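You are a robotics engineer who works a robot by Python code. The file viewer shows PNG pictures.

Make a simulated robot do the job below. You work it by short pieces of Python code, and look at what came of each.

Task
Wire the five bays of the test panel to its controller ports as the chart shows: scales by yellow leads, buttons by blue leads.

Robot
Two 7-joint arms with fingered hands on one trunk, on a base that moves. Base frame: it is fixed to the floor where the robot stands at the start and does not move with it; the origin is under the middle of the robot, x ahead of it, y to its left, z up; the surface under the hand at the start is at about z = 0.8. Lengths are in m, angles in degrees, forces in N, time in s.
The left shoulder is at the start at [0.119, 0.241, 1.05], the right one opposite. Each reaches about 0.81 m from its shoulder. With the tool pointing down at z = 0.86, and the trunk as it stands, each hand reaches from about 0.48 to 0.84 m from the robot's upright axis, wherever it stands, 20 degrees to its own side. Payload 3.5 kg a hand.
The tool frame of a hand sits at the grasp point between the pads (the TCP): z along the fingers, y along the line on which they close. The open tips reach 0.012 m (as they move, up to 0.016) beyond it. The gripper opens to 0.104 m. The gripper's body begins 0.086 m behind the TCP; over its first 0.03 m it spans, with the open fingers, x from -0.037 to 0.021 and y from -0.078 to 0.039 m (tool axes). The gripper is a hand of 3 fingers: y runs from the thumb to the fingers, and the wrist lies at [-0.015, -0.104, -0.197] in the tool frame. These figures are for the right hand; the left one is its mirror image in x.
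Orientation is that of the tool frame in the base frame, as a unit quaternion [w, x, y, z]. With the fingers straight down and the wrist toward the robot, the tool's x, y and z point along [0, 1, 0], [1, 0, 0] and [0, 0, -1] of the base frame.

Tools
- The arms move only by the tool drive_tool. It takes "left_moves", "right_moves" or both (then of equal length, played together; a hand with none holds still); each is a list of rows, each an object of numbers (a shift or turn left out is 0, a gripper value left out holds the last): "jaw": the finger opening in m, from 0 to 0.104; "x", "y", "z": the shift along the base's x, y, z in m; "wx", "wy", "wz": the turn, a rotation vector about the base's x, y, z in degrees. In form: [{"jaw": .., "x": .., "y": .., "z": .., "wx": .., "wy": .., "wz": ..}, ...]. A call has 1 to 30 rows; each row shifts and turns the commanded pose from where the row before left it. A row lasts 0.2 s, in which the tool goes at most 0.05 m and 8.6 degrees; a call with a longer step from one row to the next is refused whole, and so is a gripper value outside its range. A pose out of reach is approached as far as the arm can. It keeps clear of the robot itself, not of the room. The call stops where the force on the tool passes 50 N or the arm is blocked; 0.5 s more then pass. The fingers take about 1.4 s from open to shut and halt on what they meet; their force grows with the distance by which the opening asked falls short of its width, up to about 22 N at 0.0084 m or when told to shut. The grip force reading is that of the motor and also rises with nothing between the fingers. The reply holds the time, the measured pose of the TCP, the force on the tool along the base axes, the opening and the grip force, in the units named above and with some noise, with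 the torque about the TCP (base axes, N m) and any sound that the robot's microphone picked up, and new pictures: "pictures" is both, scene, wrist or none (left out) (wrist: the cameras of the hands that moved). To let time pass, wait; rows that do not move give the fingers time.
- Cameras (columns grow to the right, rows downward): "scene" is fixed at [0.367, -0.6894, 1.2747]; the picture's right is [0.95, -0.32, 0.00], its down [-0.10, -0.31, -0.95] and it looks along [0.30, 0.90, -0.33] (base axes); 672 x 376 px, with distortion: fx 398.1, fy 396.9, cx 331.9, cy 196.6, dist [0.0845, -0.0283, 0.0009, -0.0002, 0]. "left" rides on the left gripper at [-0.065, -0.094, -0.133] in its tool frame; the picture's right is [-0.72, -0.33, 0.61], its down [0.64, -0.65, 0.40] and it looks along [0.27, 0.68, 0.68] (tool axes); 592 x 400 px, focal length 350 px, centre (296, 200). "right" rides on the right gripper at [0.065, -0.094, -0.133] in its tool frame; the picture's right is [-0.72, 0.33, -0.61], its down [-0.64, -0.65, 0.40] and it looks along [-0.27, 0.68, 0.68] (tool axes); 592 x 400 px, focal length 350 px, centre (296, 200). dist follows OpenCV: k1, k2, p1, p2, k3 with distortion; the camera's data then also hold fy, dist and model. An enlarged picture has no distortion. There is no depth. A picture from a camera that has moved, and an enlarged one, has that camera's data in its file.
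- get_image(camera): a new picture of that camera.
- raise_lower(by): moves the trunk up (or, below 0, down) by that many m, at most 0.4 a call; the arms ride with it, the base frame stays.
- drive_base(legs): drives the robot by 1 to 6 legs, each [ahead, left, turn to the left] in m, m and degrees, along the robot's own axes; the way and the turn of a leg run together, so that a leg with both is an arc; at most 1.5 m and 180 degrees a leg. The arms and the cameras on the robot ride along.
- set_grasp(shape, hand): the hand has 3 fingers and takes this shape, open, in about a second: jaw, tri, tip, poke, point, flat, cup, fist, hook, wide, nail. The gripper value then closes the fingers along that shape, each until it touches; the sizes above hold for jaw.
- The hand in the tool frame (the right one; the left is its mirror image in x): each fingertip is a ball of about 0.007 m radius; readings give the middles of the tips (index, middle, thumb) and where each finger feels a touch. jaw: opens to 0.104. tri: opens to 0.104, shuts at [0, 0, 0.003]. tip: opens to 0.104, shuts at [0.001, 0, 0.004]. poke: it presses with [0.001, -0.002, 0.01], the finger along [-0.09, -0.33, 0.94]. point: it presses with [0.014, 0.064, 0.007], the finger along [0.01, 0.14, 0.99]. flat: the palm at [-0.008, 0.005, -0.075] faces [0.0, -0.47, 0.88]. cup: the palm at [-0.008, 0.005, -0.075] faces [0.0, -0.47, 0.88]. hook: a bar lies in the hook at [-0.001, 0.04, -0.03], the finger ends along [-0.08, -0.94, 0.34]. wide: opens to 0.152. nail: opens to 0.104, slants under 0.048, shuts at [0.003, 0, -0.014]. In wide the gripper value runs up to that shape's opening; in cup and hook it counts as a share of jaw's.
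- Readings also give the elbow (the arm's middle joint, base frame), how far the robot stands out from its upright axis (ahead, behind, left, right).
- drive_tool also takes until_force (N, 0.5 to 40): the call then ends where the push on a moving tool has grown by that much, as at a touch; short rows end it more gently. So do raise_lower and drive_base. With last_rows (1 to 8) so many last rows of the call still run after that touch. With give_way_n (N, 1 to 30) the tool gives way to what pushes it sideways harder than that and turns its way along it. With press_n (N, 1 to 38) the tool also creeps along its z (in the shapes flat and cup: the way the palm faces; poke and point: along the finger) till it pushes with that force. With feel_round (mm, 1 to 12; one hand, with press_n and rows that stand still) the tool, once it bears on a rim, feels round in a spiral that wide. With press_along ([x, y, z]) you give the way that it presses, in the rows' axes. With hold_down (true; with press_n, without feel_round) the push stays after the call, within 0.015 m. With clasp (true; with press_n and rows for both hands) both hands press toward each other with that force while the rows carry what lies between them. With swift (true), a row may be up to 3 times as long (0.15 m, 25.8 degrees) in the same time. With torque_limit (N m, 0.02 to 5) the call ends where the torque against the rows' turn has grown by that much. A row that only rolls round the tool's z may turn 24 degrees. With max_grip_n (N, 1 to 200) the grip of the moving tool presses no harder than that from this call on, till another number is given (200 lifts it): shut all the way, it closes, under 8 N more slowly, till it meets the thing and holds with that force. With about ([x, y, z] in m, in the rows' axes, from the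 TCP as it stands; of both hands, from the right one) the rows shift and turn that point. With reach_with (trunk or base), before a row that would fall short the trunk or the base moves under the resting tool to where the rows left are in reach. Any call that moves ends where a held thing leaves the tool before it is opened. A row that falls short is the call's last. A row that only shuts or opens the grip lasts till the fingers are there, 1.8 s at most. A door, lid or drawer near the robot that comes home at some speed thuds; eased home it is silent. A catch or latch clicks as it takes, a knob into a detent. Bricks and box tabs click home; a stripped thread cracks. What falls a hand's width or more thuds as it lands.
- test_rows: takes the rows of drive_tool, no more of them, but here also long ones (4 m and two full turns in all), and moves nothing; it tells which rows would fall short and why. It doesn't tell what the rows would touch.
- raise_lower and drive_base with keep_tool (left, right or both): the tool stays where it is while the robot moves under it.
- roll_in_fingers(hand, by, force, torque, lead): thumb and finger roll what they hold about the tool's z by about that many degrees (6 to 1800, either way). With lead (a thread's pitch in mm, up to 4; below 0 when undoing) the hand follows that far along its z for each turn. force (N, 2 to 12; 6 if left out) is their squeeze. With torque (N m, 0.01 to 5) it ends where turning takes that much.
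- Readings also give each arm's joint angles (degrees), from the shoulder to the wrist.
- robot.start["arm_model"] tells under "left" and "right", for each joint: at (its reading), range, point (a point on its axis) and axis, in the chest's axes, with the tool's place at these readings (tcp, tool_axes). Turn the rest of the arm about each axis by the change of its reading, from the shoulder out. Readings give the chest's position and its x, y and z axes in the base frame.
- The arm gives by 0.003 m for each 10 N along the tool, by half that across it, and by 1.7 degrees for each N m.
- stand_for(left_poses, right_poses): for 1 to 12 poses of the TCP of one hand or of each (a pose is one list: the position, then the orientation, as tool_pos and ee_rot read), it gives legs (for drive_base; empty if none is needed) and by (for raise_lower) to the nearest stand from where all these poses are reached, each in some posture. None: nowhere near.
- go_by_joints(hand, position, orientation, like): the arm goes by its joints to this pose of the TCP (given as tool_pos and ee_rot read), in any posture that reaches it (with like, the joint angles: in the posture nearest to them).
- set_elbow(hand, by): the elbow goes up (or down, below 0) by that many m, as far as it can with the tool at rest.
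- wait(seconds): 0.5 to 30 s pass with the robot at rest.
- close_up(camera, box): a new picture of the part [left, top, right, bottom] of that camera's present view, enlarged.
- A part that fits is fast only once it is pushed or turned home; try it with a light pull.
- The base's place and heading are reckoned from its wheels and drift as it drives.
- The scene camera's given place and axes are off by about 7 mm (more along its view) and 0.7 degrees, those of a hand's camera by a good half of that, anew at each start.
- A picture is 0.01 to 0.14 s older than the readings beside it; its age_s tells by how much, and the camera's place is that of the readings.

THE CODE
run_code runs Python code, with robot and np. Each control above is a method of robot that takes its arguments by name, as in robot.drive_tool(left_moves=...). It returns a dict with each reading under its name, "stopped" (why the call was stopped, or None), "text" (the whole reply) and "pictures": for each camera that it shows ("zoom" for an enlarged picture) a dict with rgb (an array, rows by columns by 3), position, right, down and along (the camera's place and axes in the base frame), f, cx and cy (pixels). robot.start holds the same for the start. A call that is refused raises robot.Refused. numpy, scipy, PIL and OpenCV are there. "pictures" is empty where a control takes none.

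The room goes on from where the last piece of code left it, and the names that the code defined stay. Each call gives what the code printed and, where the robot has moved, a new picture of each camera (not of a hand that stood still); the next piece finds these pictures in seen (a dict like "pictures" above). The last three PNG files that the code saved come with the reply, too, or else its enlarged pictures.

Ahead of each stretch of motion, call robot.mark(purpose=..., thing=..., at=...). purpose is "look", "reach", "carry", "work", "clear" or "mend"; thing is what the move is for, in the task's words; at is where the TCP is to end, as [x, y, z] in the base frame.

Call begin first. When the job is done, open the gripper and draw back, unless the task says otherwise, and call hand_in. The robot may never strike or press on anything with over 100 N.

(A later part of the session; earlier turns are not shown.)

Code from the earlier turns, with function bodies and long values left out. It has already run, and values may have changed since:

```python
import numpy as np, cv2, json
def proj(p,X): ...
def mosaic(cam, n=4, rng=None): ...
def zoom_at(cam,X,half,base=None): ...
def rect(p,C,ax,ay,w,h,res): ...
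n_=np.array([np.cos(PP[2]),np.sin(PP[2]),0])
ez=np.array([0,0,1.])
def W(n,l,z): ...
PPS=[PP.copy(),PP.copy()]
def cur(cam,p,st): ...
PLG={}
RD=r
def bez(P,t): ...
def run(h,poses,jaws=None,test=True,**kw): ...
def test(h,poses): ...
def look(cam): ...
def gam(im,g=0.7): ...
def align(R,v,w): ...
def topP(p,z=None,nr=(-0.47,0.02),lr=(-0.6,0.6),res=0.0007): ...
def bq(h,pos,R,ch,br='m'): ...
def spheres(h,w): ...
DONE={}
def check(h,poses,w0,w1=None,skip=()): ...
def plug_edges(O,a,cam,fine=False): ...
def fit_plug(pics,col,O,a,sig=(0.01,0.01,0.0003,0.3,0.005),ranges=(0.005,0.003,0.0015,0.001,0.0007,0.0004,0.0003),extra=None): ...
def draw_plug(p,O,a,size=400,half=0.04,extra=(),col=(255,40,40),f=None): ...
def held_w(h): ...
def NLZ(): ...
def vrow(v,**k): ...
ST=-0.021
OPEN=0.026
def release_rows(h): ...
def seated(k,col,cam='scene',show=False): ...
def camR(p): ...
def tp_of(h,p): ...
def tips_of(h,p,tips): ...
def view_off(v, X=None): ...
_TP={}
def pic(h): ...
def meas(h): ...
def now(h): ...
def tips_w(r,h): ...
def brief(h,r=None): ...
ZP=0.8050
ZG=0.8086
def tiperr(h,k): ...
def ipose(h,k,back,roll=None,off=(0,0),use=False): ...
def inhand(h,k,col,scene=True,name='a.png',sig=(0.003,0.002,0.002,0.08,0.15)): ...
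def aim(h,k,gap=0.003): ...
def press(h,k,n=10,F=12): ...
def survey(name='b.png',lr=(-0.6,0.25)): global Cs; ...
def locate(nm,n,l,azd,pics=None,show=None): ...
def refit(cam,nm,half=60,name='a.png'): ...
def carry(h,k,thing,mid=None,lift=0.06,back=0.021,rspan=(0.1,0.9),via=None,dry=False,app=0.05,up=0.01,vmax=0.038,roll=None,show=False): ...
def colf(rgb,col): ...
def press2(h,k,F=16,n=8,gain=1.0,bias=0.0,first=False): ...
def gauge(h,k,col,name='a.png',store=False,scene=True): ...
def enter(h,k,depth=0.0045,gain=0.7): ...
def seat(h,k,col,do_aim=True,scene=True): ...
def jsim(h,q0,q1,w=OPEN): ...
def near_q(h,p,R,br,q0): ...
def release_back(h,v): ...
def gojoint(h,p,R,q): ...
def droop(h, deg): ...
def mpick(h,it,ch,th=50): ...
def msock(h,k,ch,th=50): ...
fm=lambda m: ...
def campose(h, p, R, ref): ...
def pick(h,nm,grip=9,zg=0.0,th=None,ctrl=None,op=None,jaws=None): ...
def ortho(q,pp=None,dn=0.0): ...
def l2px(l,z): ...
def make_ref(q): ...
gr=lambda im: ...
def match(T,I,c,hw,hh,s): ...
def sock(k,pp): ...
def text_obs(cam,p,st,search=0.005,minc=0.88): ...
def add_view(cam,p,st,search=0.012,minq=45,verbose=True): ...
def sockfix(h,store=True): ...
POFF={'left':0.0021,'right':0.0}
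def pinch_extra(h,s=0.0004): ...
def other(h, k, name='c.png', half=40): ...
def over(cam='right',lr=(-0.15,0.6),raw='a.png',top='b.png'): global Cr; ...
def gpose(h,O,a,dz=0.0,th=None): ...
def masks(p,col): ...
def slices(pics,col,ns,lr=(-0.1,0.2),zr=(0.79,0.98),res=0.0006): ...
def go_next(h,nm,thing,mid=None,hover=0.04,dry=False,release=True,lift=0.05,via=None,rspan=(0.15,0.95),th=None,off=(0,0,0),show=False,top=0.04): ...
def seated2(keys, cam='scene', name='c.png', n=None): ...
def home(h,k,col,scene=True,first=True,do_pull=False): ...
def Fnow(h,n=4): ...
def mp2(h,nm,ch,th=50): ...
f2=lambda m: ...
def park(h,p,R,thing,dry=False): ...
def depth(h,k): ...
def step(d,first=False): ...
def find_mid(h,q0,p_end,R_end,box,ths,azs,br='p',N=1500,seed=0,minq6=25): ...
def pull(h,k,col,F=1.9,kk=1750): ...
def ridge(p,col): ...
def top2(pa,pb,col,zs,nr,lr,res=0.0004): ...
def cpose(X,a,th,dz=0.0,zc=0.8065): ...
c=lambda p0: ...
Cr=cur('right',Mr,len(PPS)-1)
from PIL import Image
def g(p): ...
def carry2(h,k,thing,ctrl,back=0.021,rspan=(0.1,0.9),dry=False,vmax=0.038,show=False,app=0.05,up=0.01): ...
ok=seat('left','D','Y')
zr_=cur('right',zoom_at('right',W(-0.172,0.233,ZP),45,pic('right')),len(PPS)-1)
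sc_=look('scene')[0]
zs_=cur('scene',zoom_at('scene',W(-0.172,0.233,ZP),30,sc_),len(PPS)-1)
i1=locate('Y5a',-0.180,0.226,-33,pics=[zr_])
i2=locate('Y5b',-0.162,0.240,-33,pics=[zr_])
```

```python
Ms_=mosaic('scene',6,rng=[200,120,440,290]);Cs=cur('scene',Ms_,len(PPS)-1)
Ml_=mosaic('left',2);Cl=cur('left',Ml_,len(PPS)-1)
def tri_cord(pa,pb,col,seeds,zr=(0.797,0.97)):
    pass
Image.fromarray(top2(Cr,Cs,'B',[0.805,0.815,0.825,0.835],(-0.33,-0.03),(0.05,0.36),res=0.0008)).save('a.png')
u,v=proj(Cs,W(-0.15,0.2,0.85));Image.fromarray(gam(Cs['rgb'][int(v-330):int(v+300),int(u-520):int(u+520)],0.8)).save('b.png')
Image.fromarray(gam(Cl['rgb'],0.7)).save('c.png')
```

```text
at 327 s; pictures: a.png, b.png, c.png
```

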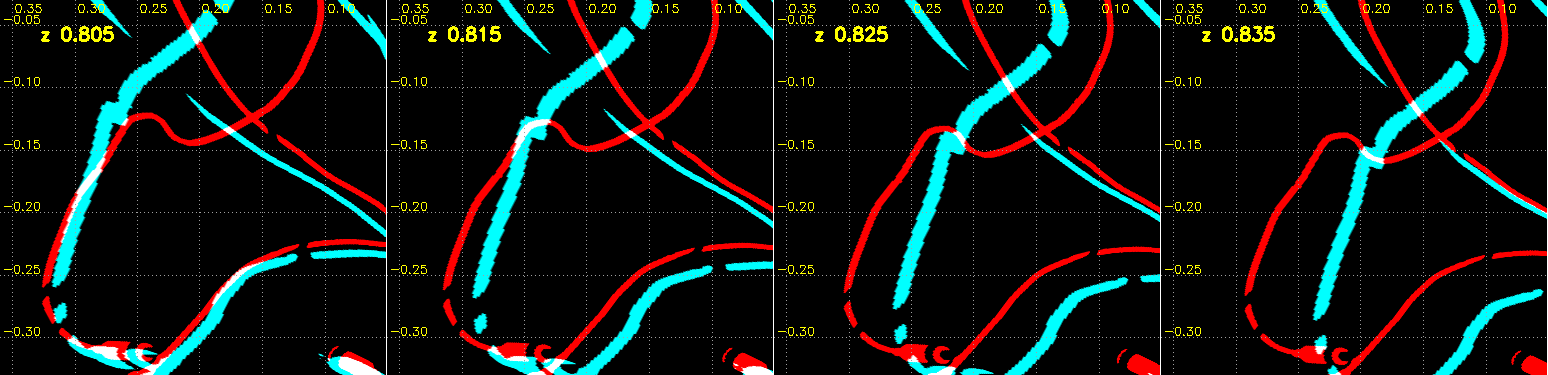

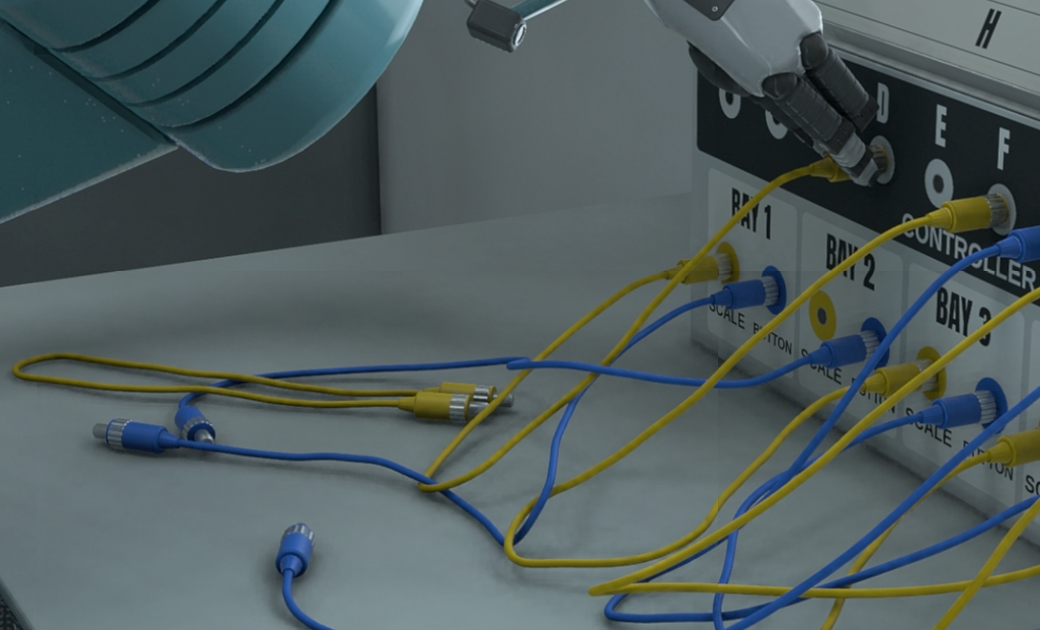

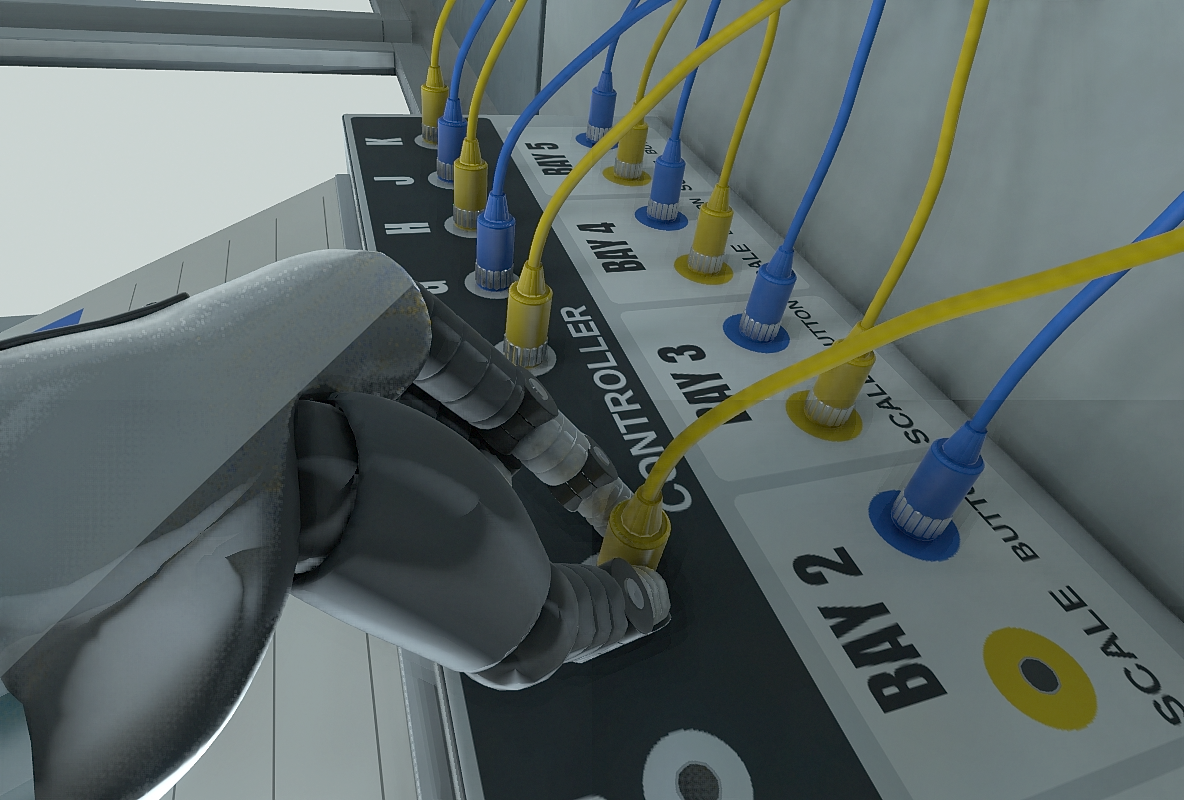

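```python
f=PLG['Y5a'];a=f['a'].copy();a[2]=0;u=np.cross(ez,a)
off=(-0.024*a-0.009*u)@NLZ();print(off)
ps=go_next('left','Y5a','nearer plug of the last yellow lead',mid=[W(-0.14,0.14,1.0)],lift=0.05,off=off,hover=0.03,dry=True,show=True)
p,R=gpose('left',f['O'],f['a']);print(test('left',[(p,R)]) if False else '')
A=spheres('left',OPEN);X=A[:,:3]@R.T+p
print(np.c_[(X-f['O'])@np.stack([a,u,ez],1),A[:,3]].round(4)[:11])
print(RD['left_fingertips'], POFF, ST, ZG)
```

```text
[-0.0244  0.0078  0.    ]
11 min clear panel/table/body-table/plugs [50. 30. 58. 12.] every row is in reach
[[-0.031  0.083  0.976]
 [-0.061  0.097  0.987]
 [-0.088  0.114  0.984]
 [-0.111  0.133  0.974]
 [-0.132  0.152  0.961]
 [-0.151  0.171  0.943]
 [-0.169  0.189  0.924]
 [-0.184  0.207  0.901]
 [-0.198  0.224  0.876]
 [-0.207  0.235  0.852]
 [-0.209  0.238  0.839]]

[[-0.0193 -0.0175  0.0009  0.008 ]
 [-0.0306 -0.0255  0.0077  0.011 ]
 [-0.0507 -0.0367  0.018   0.012 ]
 [-0.0885 -0.0285  0.0445  0.013 ]
 [-0.034  -0.0035  0.0301  0.011 ]
 [-0.035  -0.0265  0.0336  0.012 ]
 [-0.0705 -0.0285  0.066   0.013 ]
 [-0.0187  0.0205  0.0017  0.008 ]
 [-0.033   0.0295  0.0111  0.012 ]
 [-0.058   0.0384  0.0295  0.013 ]
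 [-0.0855  0.0365  0.0512  0.018 ]]
[[-0.0017, 0.0103, 0.0035], [0.0086, -0.002, -0.0593], [0.0004, -0.0133, 0.0035]] {'left': 0.0021, 'right': 0.0012} -0.021 0.8086
at 327 s; pictures: scene
```

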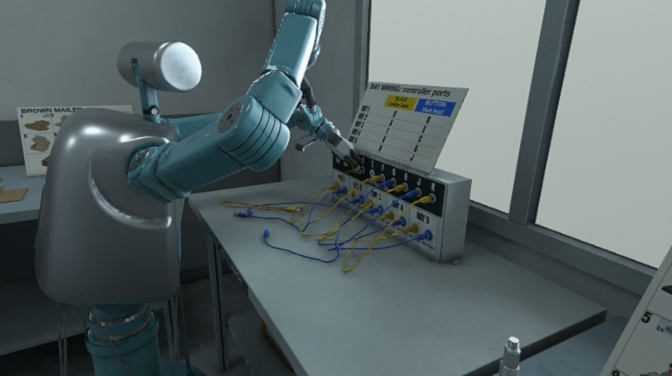

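```python
off=(-0.024*a-0.012*u)@NLZ()
r=go_next('left','Y5a','nearer plug of the last yellow lead',mid=[W(-0.14,0.14,1.0)],lift=0.05,off=off,hover=0.03)
refit('left','Y5a',half=80)
print(RD['left_fingertips'])
T=tips_w(RD,'left');f=PLG['Y5a'];a=f['a'].copy();a[2]=0;a/=np.linalg.norm(a);u=np.cross(ez,a);B_=np.stack([a,u,ez],1)
print(((np.array(T)-f['O'])@B_).round(4))
```

```text
11 min clear panel/table/body-table/plugs [50. 30. 58. 12.] every row is in reach
opened 0.0271 None None
t 331.4 stopped None | PF [-0.21    0.2354  0.839 ] F [-0.5  0.7  0. ] w 0.0278 g 0.0 q [88, 54, -83, 120, 103, -33, -94] rd-pic [-0.8 -1.9  0.6] err [ 0.6 -0.1  0.4] 0.5
Y5a O [-0.1726  0.2155  0.8052] az -38.6 pitch 0.2 n [16, 10, 7, 16, 11, 11, 10] res [-0.0, 0.01, 0.06, 0.01, -0.08, 0.03, 0.07] sd [0.6 0.3 0.2 0.3 0.2] moved [-3.9 -0.3  0.2]
[[-0.0004, 0.0212, 0.0044], [0.009, -0.0038, -0.0479], [-0.0004, -0.0215, 0.0037]]
[[-0.0383 -0.0289  0.0306]
 [-0.0727 -0.0044  0.0714]
 [-0.0392  0.0138  0.0312]]
at 331 s; pictures: scene, left, a.png
```

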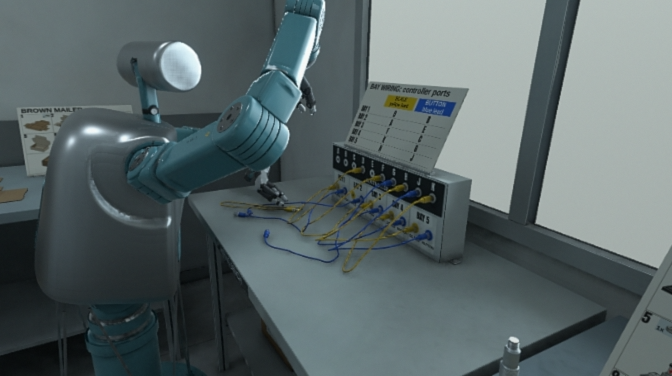

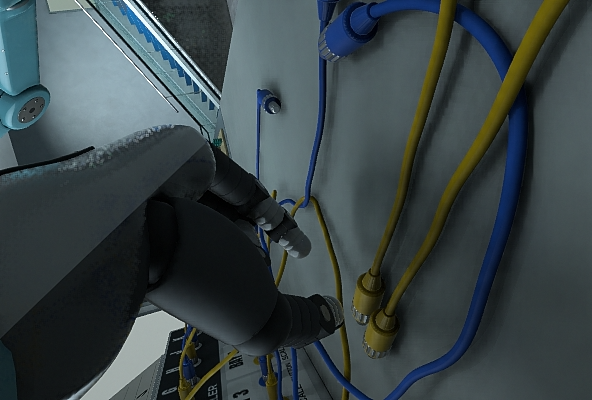

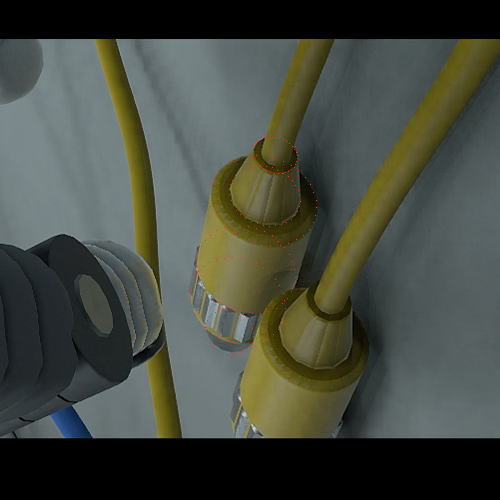

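```python
PLG['Y5b']['O']=PLG['Y5b']['O']-0.0039*n_
refit('left','Y5b',half=80,name='b.png')
print((PLG['Y5b']['O']-f['O'])@B_)
zl=cur('left',zoom_at('left',f['O']-0.045*a+0.008*u,150,pic('left')),len(PPS)-1)
im=rect(zl,f['O']-0.04*a+0.005*u+[0,0,-0.001],-u,a,0.1,0.14,0.0002);im=np.ascontiguousarray(gam(im,0.7))
for s in np.arange(-0.1,0.03,0.01):
    r_=int((0.03-s)/0.0002);im[min(r_,im.shape[0]-1),::6]=255;cv2.putText(im,'%.0f'%(s*1e3),(2,r_-2),0,0.4,(255,0,0),1)
for y in np.arange(-0.04,0.055,0.01):
    c=int((0.055-y)/0.0002);im[::6,min(c,im.shape[1]-1)]=255;cv2.putText(im,'%.0f'%(y*1e3),(c+2,12),0,0.4,(255,0,0),1)
Image.fromarray(im).save('a.png')
```

```text
Y5b O [-0.1552  0.2233  0.8052] az -39.9 pitch 0.2 n [14, 5, 10, 12, 11, 11, 11] res [0.02, 0.03, 0.02, 0.01, -0.11, 0.01, 0.02] sd [0.7 0.2 0.3 0.2 0.2] moved [-0.2  0.   0.2]
[0.0088 0.017  0.0001]
at 331 s; pictures: b.png, a.png
```

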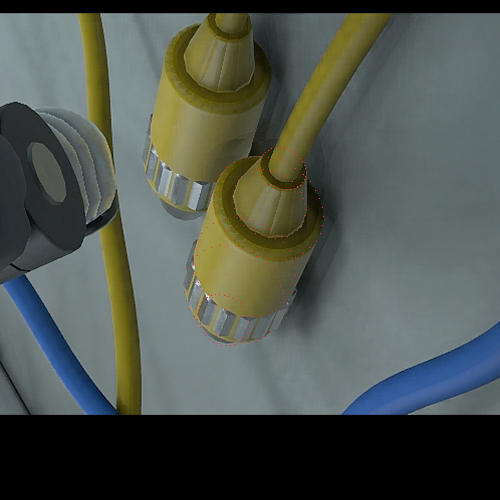

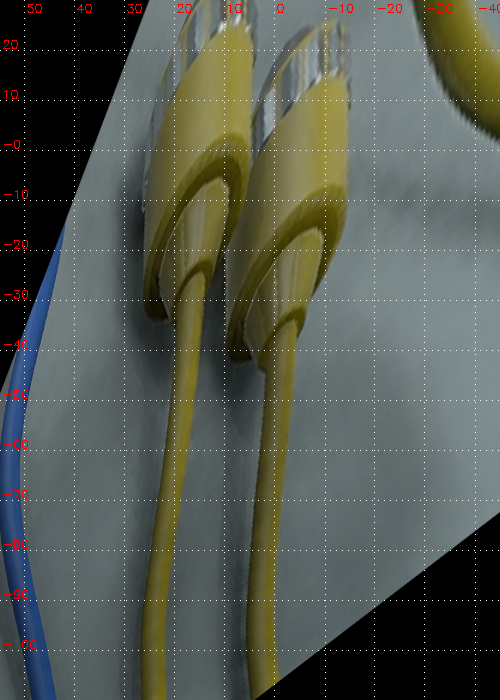

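```python
h='left';p,R=gpose(h,f['O'],f['a']);p0,R0=now(h)
print(((p0-p)@B_).round(4))
def Q(s,y,z): return p+B_@np.array([s,y,z])
way=[Q(-0.025,-0.012,0.018),Q(-0.027,-0.0128,0.007),Q(-0.027,-0.0125,0.001),Q(-0.026,-0.009,0.0),Q(-0.0225,-0.004,0.0),Q(-0.016,-0.001,0.0),Q(-0.008,0,0.0),Q(-0.002,0,0)]
ps=[(x,R) for x in way];print(test(h,ps).split('\n')[0])
r=run(h,ps)
refit('left','Y5a',half=80)
```

```text
[-0.0206 -0.0092  0.0304]
every row is in reach
t 333.5 stopped None | PF [-0.1886  0.2317  0.809 ] F [ 0.1 -0.   2.3] w 0.0272 g 0.0 q [85, 50, -83, 113, 107, -34, -103] rd-pic [-3.2 -1.8  1. ] err [1.  0.7 0.4] 0.2
   > left_touch: [-, -, [-0.0025, -0.0241, 0.0121]]
Y5a O [-0.1694  0.2152  0.805 ] az -37.6 pitch 0.2 n [16, 10, 3, 16, 11, 11, 11] res [0.01, 0.04, 0.07, 0.01, -0.08, 0.02, 0.01] sd [0.6 0.4 0.1 0.4 0.2] moved [ 3.2 -0.3 -0. ]
at 334 s; pictures: scene, left, a.png
```

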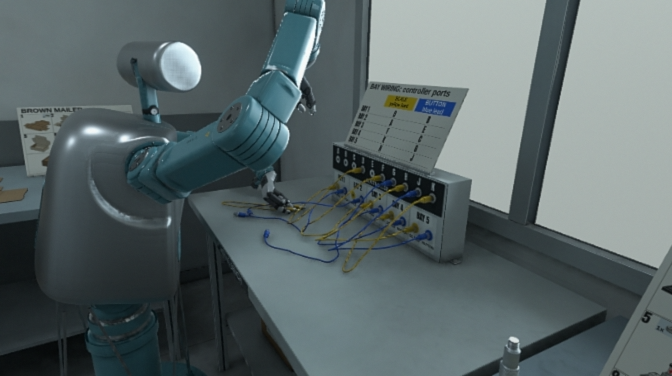

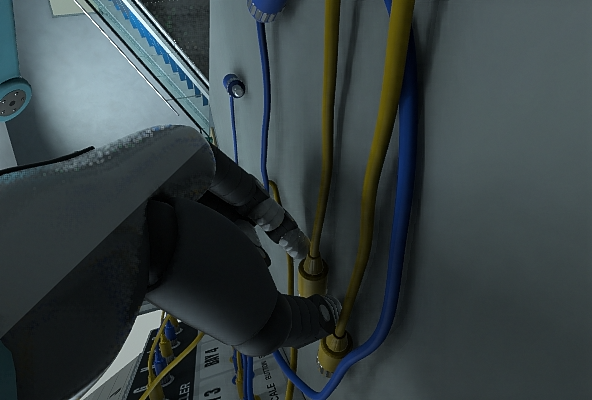

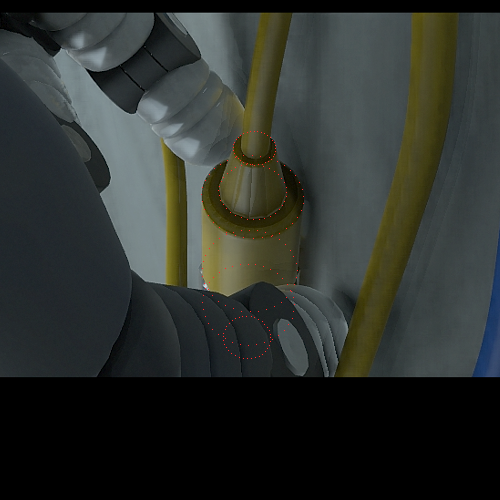

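```python
pick('left','Y5a',op=0.027,ctrl=[])
```

```text
t 334.4 stopped None | PF [-0.1867  0.2284  0.81  ] F [-1.5  0.5  3.6] w 0.0278 g 0.0 q [85, 50, -84, 113, 105, -32, -100] rd-pic [-1.7 -0.6  0.4] err [-1.6 -0.8  1.4] 0.3
   > left_touch: [[-0.0039, 0.0214, 0.012], -, [-0.0034, -0.0238, 0.0124]]
short of aim [ 1.6  0.8 -1.4]
t 335.7 stopped None | PF [-0.1873  0.2274  0.8105] F [-0.6 -1.2  4.3] w 0.0037 g 8.9 q [85, 49, -84, 113, 105, -32, -100] rd-pic [ 0.1 -0.6  0.6] 
   > left_touch: [[-0.002, 0.0105, 0.0084], -, [0.0001, -0.0079, 0.0041]]
[[-0.0009, 0.0123, 0.0047], [0.009, -0.0038, -0.0479], [-0.0003, -0.0142, 0.004]]
O [-0.1713  0.2144  0.8058] az -36.0 pitch 0.1 n [13, 9, 0, 16, 9, 10, 11] res [0.03, -0.03, None, 0.02, -0.15, 0.1, -0.0] sd [0.5 0.4 0.1 0.5 0.3] 
 pinch s -17.6 over 1.5 side -1.9
at 336 s; pictures: scene, left, a.png
```

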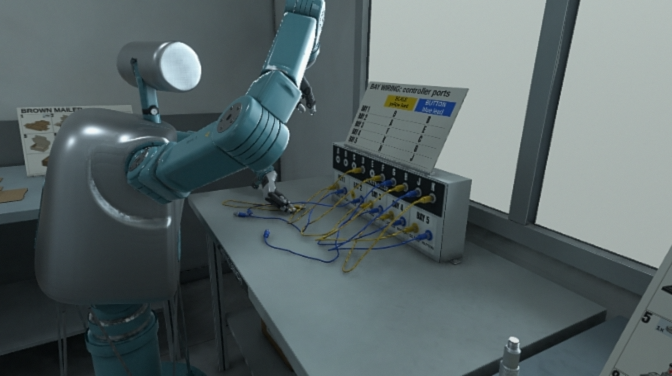

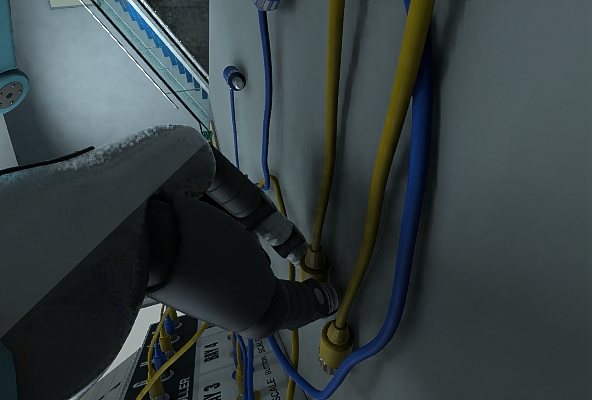

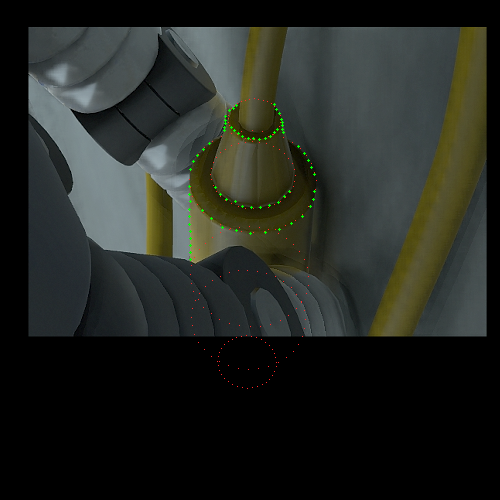

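```python
h='left';droop(h,3);p0,_=now(h)
ctrl=[p0-0.03*a+[0,0,0.03],W(-0.20,0.235,0.89),W(-0.12,0.165,0.895)]
carry2(h,'S2','yellow lead to bay 2 scale',ctrl,dry=True,show=True,vmax=0.032,app=0.03,up=0.006)
```

```text
11 min clear panel/table/body-table/plugs [31. 36. 64. 11.] every row is in reach
[-0.193  0.232  0.821] min clear panel/table/body-table/plugs [175.  13.  40. 123.]
[-0.195  0.233  0.844] min clear panel/table/body-table/plugs [178.  36.  64. 121.]
[-0.185  0.223  0.861] min clear panel/table/body-table/plugs [168.  53.  82. 110.]
[-0.17   0.21   0.871] min clear panel/table/body-table/plugs [154.  63.  93.  97.]
[-0.153  0.196  0.877] min clear panel/table/body-table/plugs [138.  69. 100.  85.]
[-0.134  0.182  0.879] min clear panel/table/body-table/plugs [120.  71. 103.  65.]
[-0.114  0.167  0.879] min clear panel/table/body-table/plugs [102.  71. 104.  47.]
[-0.094  0.153  0.876] min clear panel/table/body-table/plugs [ 82.  68. 102.  30.]
[-0.072  0.141  0.871] min clear panel/table/body-table/plugs [61. 63. 99. 20.]
[-0.051  0.132  0.865] min clear panel/table/body-table/plugs [41. 57. 93. 13.]
[-0.041  0.131  0.863] min clear panel/table/body-table/plugs [31. 55. 91. 11.]
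at 336 s; pictures: scene
```

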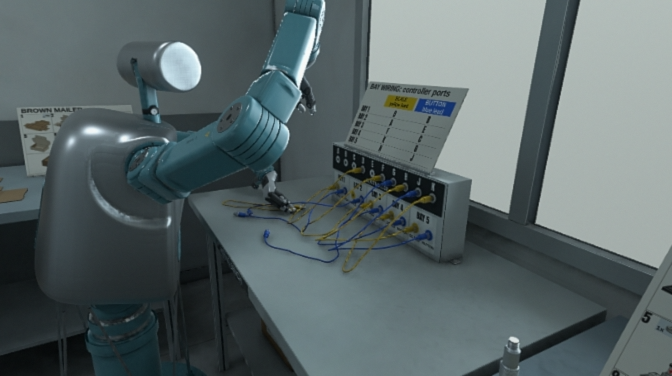

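```python
r=carry2(h,'S2','yellow lead to bay 2 scale',ctrl,vmax=0.032,app=0.03,up=0.006)
_TP.clear(); print(gauge(h,'S2','Y',store=True))
```

```text
11 min clear panel/table/body-table/plugs [31. 36. 64. 11.] every row is in reach
t 338.4 stopped None | PF [-0.0403  0.1323  0.8607] F [0.4 0.  0.4] w 0.0053 g 4.0 q [97, 18, -85, 87, 53, -40, -26] rd-pic [ 0.2 -2.7  0. ] err [ 1.1  1.2 -2.3] 0.3
   > left_touch: [[-0.0006, 0.0057, 0.0047], -, [0.0002, -0.0095, 0.0032]]
[[-0.0009, 0.01, 0.0054], [0.0079, -0.0034, -0.058], [-0.0002, -0.0135, 0.0025]]
marks 17 true-reported [ 0.6 -1.9 -0.1]
n [21, 9, 0, 15, 10, 9, 8] res [0.05, 0.03, None, 0.0, -0.07, 0.06, 0.01] 
  tip-socket (array([-9.1, -1.4, -3.8]), array([-2.4, -2. ])) pinch s -17.7 over 2.2 side -2.3
(array([-9.1, -1.4, -3.8]), array([-2.4, -2. ]))
at 338 s; pictures: scene, left, a.png
```

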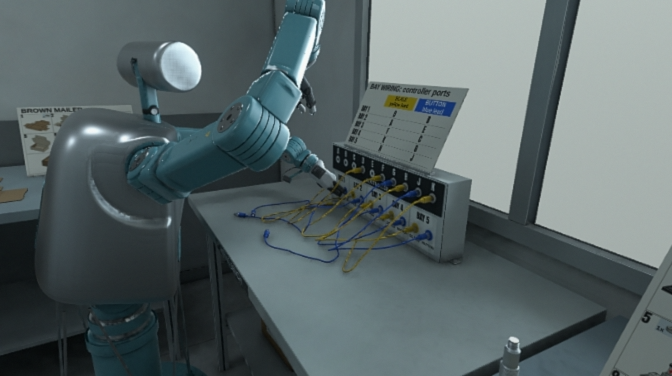

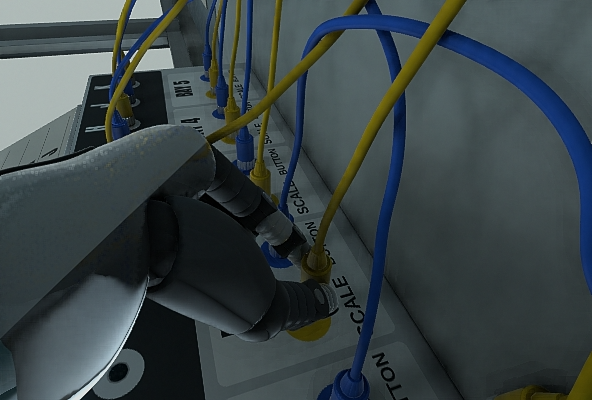

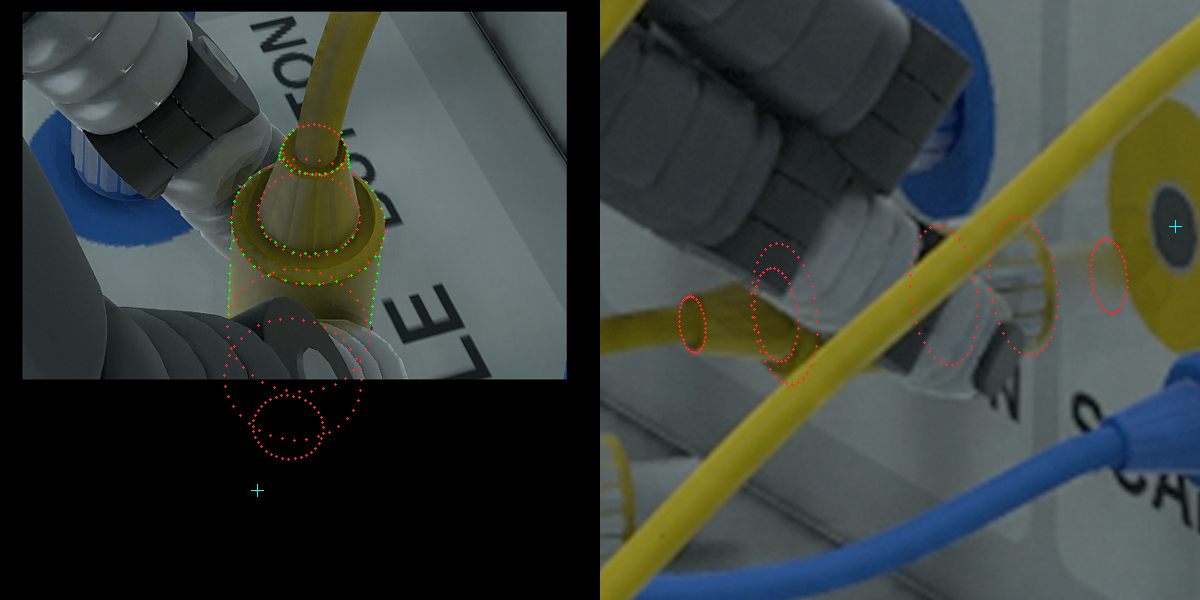

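```python
ok=seat('left','S2','Y'); print(ok)
```

```text
t 339.8 stopped None | PF [-0.0341  0.1314  0.8637] F [-0.1  0.6 -1. ] w 0.0066 g 3.4 q [96, 17, -84, 88, 46, -42, -22] rd-pic [-2.1 -1.2 -0.8] err [ 0.3 -1.   0.4] 0.1
   > left_touch: [[0.0001, 0.0057, 0.0054], -, [-0.0004, -0.0088, 0.0031]]
marks 19 true-reported [-0.7 -0.6 -0.7]
n [20, 9, 0, 16, 10, 9, 10] res [0.06, 0.04, None, -0.0, -0.14, 0.02, 0.02] 
  tip-socket (array([-4. , -0.2,  0.3]), array([-1.1,  0.2])) pinch s -17.7 over 1.8 side -2.2
t 341.3 stopped None | PF [-0.0261  0.1324  0.8637] F [-3.1 -1.   0.6] w 0.0048 g 9.1 q [96, 17, -84, 86, 48, -41, -24] rd-pic [-1.7 -1.2  0.4] 
   > left_touch: [[-0.0014, 0.0066, 0.0053], -, [-0.0007, -0.0086, 0.0024]]
(array([4. , 0.7, 0.2]), array([-1.2,  0.1]))
marks 19 true-reported [-1.1 -1.4 -0.4]
n [18, 10, 0, 15, 10, 9, 11] res [0.06, 0.03, None, 0.0, -0.03, 0.05, -0.0] 
  tip-socket (array([ 2.9, -0. , -0.1]), array([-1. ,  0.5])) pinch s -17.0 over 2.5 side -2.3
t 343.2 stopped None | PF [-0.0168  0.131   0.8629] F [-10.4   0.9   0.9] w 0.0048 g 20.5 q [96, 16, -84, 82, 51, -39, -27] rd-pic [-1.3 -2.1  1.7] 
   > left_touch: [[-0.0008, 0.0048, 0.0041], -, [-0.0005, -0.0085, 0.0035]]
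   > heard: snap
[[-0.0011, 0.0088, 0.0047], [0.0076, -0.0031, -0.058], [-0.0004, -0.0135, 0.0032]]
marks 12 true-reported [-0.9 -1.1  0.6]
n [12, 10, 0, 16, 10, 11, 10] res [0.04, 0.08, None, 0.01, -0.01, 0.01, -0.01] 
  tip-socket (array([10.8,  0.3,  0.2]), array([0.7, 0.4])) pinch s -15.5 over 2.2 side -2.3
True
at 343 s; pictures: scene, left, b.png, c.png, a.png
```

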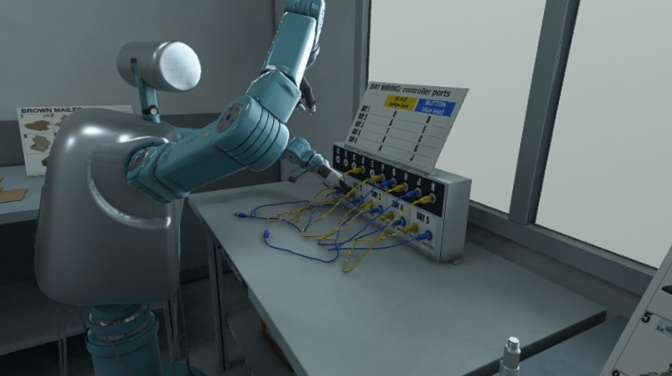

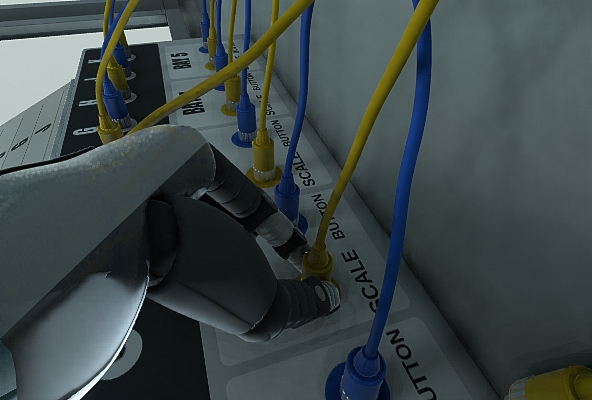

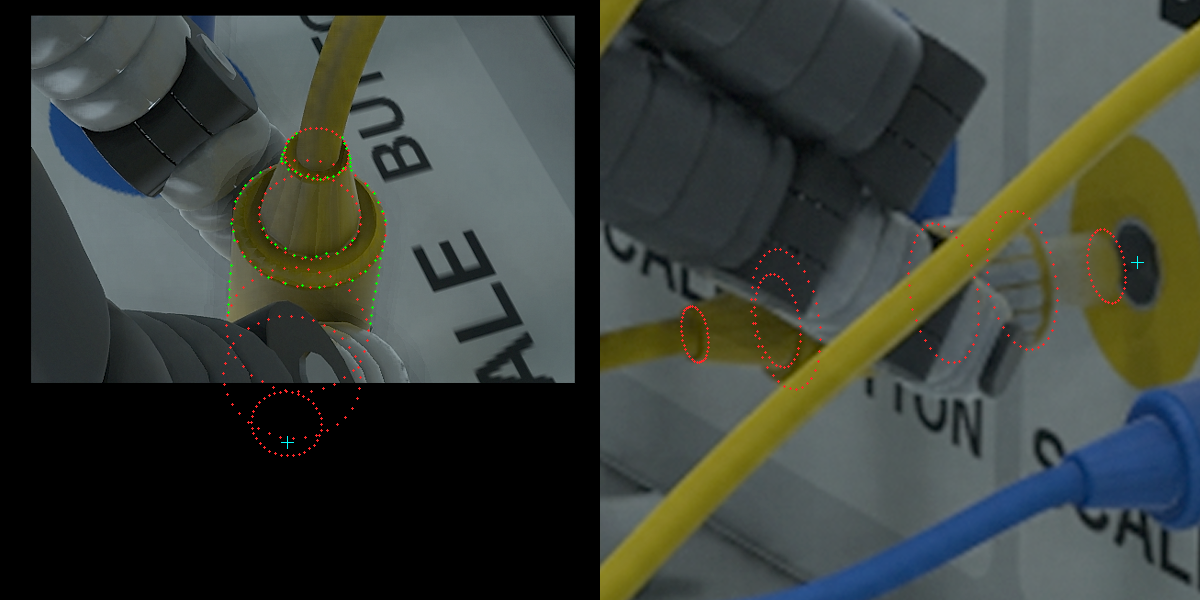

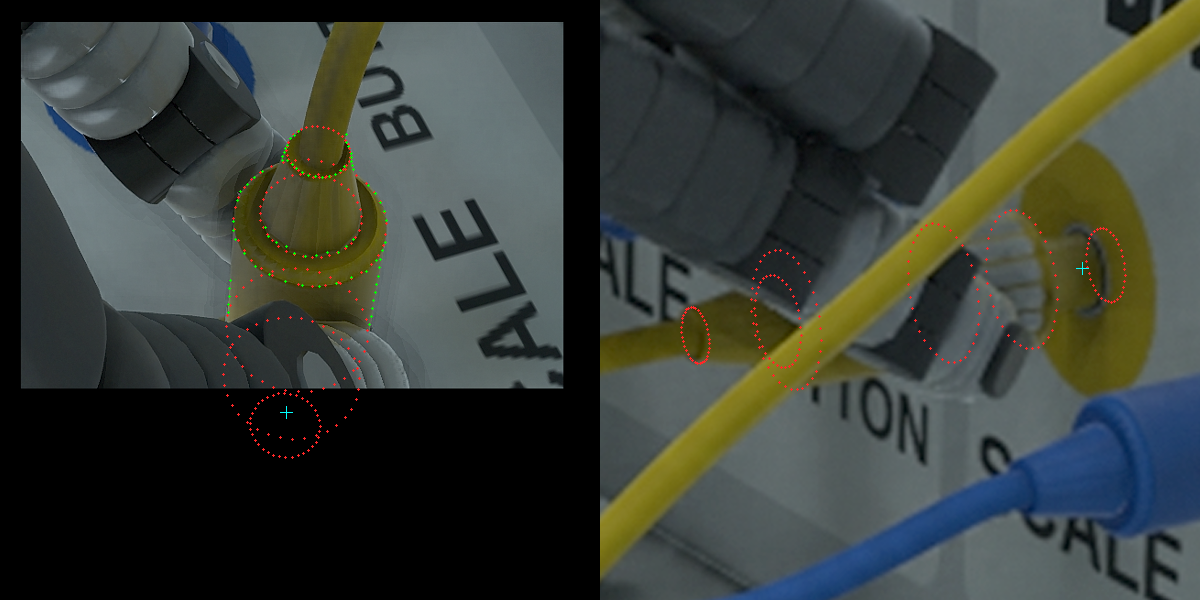

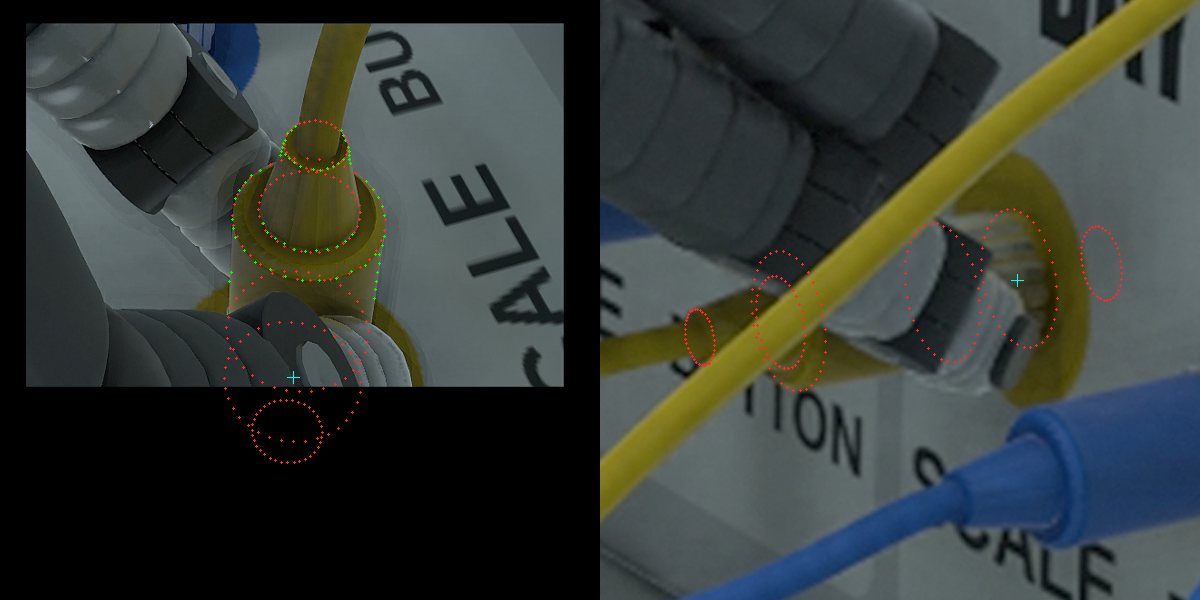

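```python
DONE['S2']='Y5a'; print(pull('left','S2','Y'))
over('right',raw='c.png',top='b.png')
Ms_=mosaic('scene',6,rng=[200,120,440,290]);Cs=cur('scene',Ms_,len(PPS)-1)
u_,v_=proj(Cs,W(-0.15,0.2,0.85));Image.fromarray(gam(Cs['rgb'][int(v_-330):int(v_+300),int(u_-520):int(u_+520)],0.8)).save('a.png')
```

```text
pull: back 7.0 mm, mean force [ 0.2 -2.4 -1.2] []
pull: back 0.8 mm, mean force [ 1.3 -2.1 -0.4] []
marks 15 true-reported [-0.4 -0.  -0.8]
n [10, 9, 0, 16, 10, 10, 10] res [0.06, 0.07, None, 0.01, 0.01, 0.05, 0.01] 
  tip-socket (array([11.1,  0.2,  0.1]), array([0.1, 0.4])) pinch s -17.1 over 2.2 side -2.2
(array([11.1,  0.2,  0.1]), array([0.1, 0.4]))
at 345 s; pictures: scene, c.png, b.png, a.png
```

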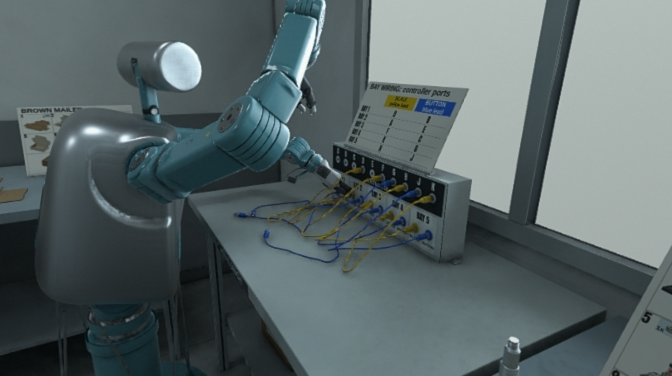

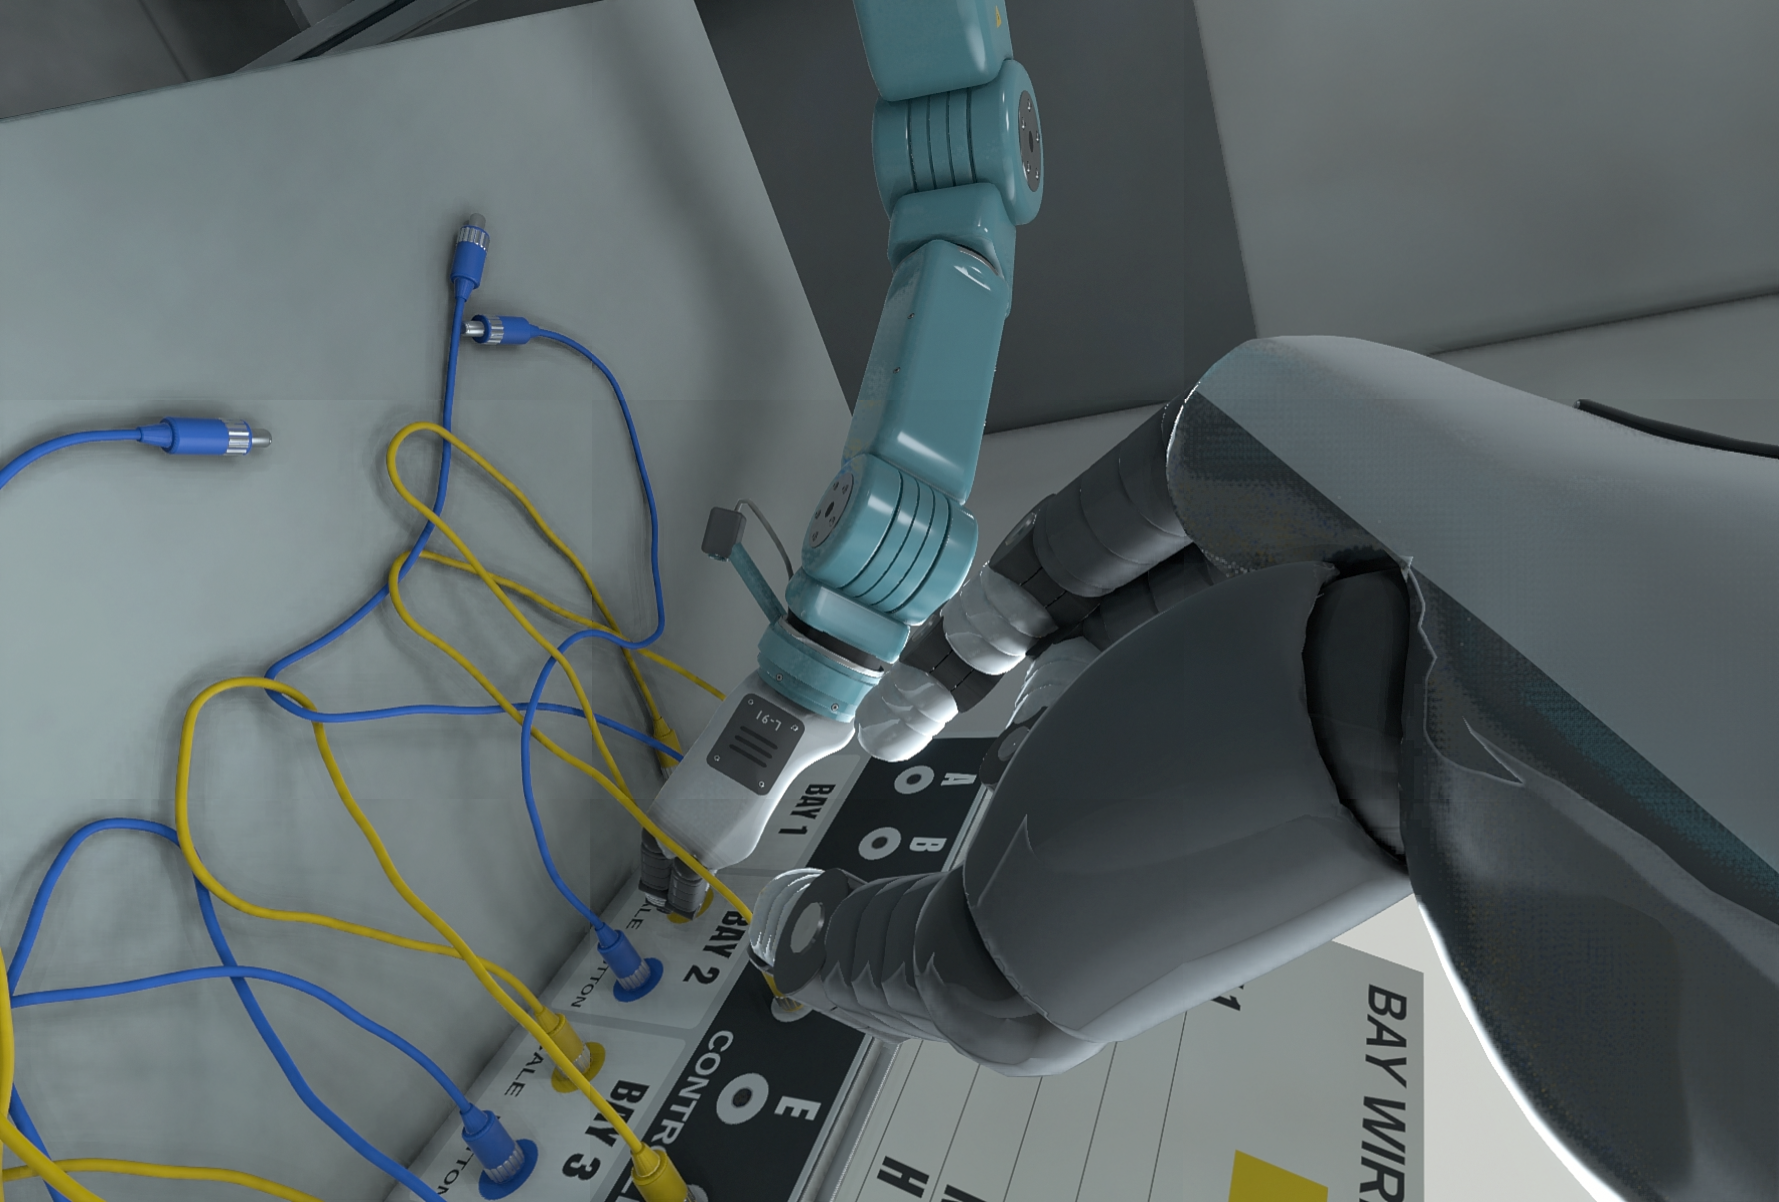

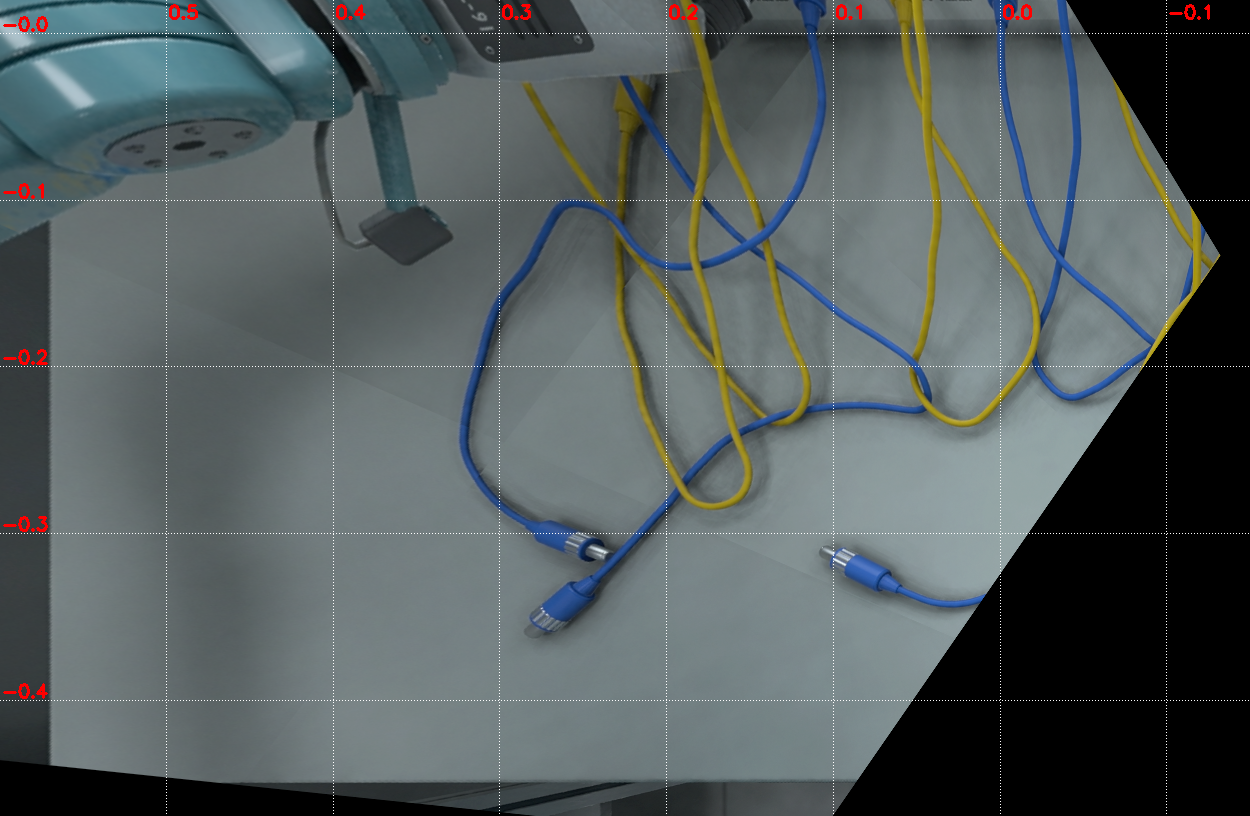

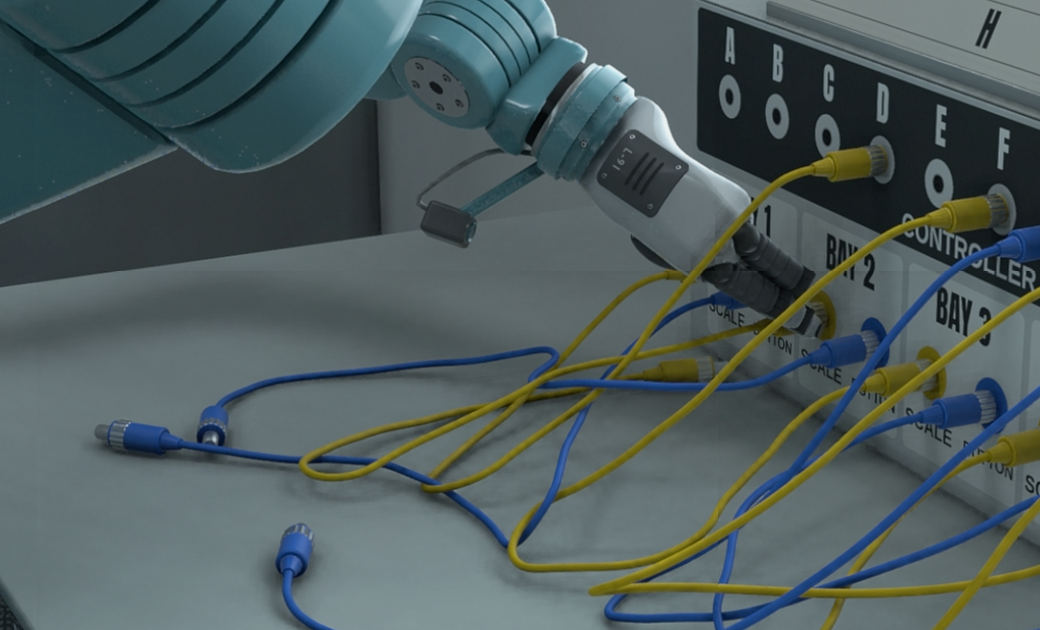

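```python
Ml_=mosaic('left',2);Cl=cur('left',Ml_,len(PPS)-1)
zs_=cur('scene',zoom_at('scene',W(-0.04,0.22,ZP),20,look('scene')[0]),len(PPS)-1)
i1=locate('Y5b',-0.038,0.22,-8,pics=[zs_,Cr,Cl])
i2=draw_plug(Cr,PLG['Y5b']['O'],PLG['Y5b']['a'],400,0.05);i3=draw_plug(Cl,PLG['Y5b']['O'],PLG['Y5b']['a'],400,0.05)
Image.fromarray(np.hstack([i1,i2,i3])).save('a.png')
sl=slices([Cr,Cs,Cl],'Y',[-0.06,-0.08,-0.10,-0.12,-0.14,-0.18],lr=(0.08,0.30),zr=(0.79,0.93),res=0.0005)
Image.fromarray(np.vstack([np.hstack(sl[:3]),np.hstack(sl[3:])])).save('b.png')
Image.fromarray(gam(Cl['rgb'],0.7)).save('c.png')
```

```text
Y5b O [-0.0247  0.2112  0.8055] az -12.7 pitch -0.0 n [25, 15, 16, 9, 0, 0, 0] res [-0.22, -0.1, -0.1, -0.09, None, None, None] sd [0.2 0.1 0.2 0.6 0.2]
at 345 s; pictures: a.png, b.png, c.png
```

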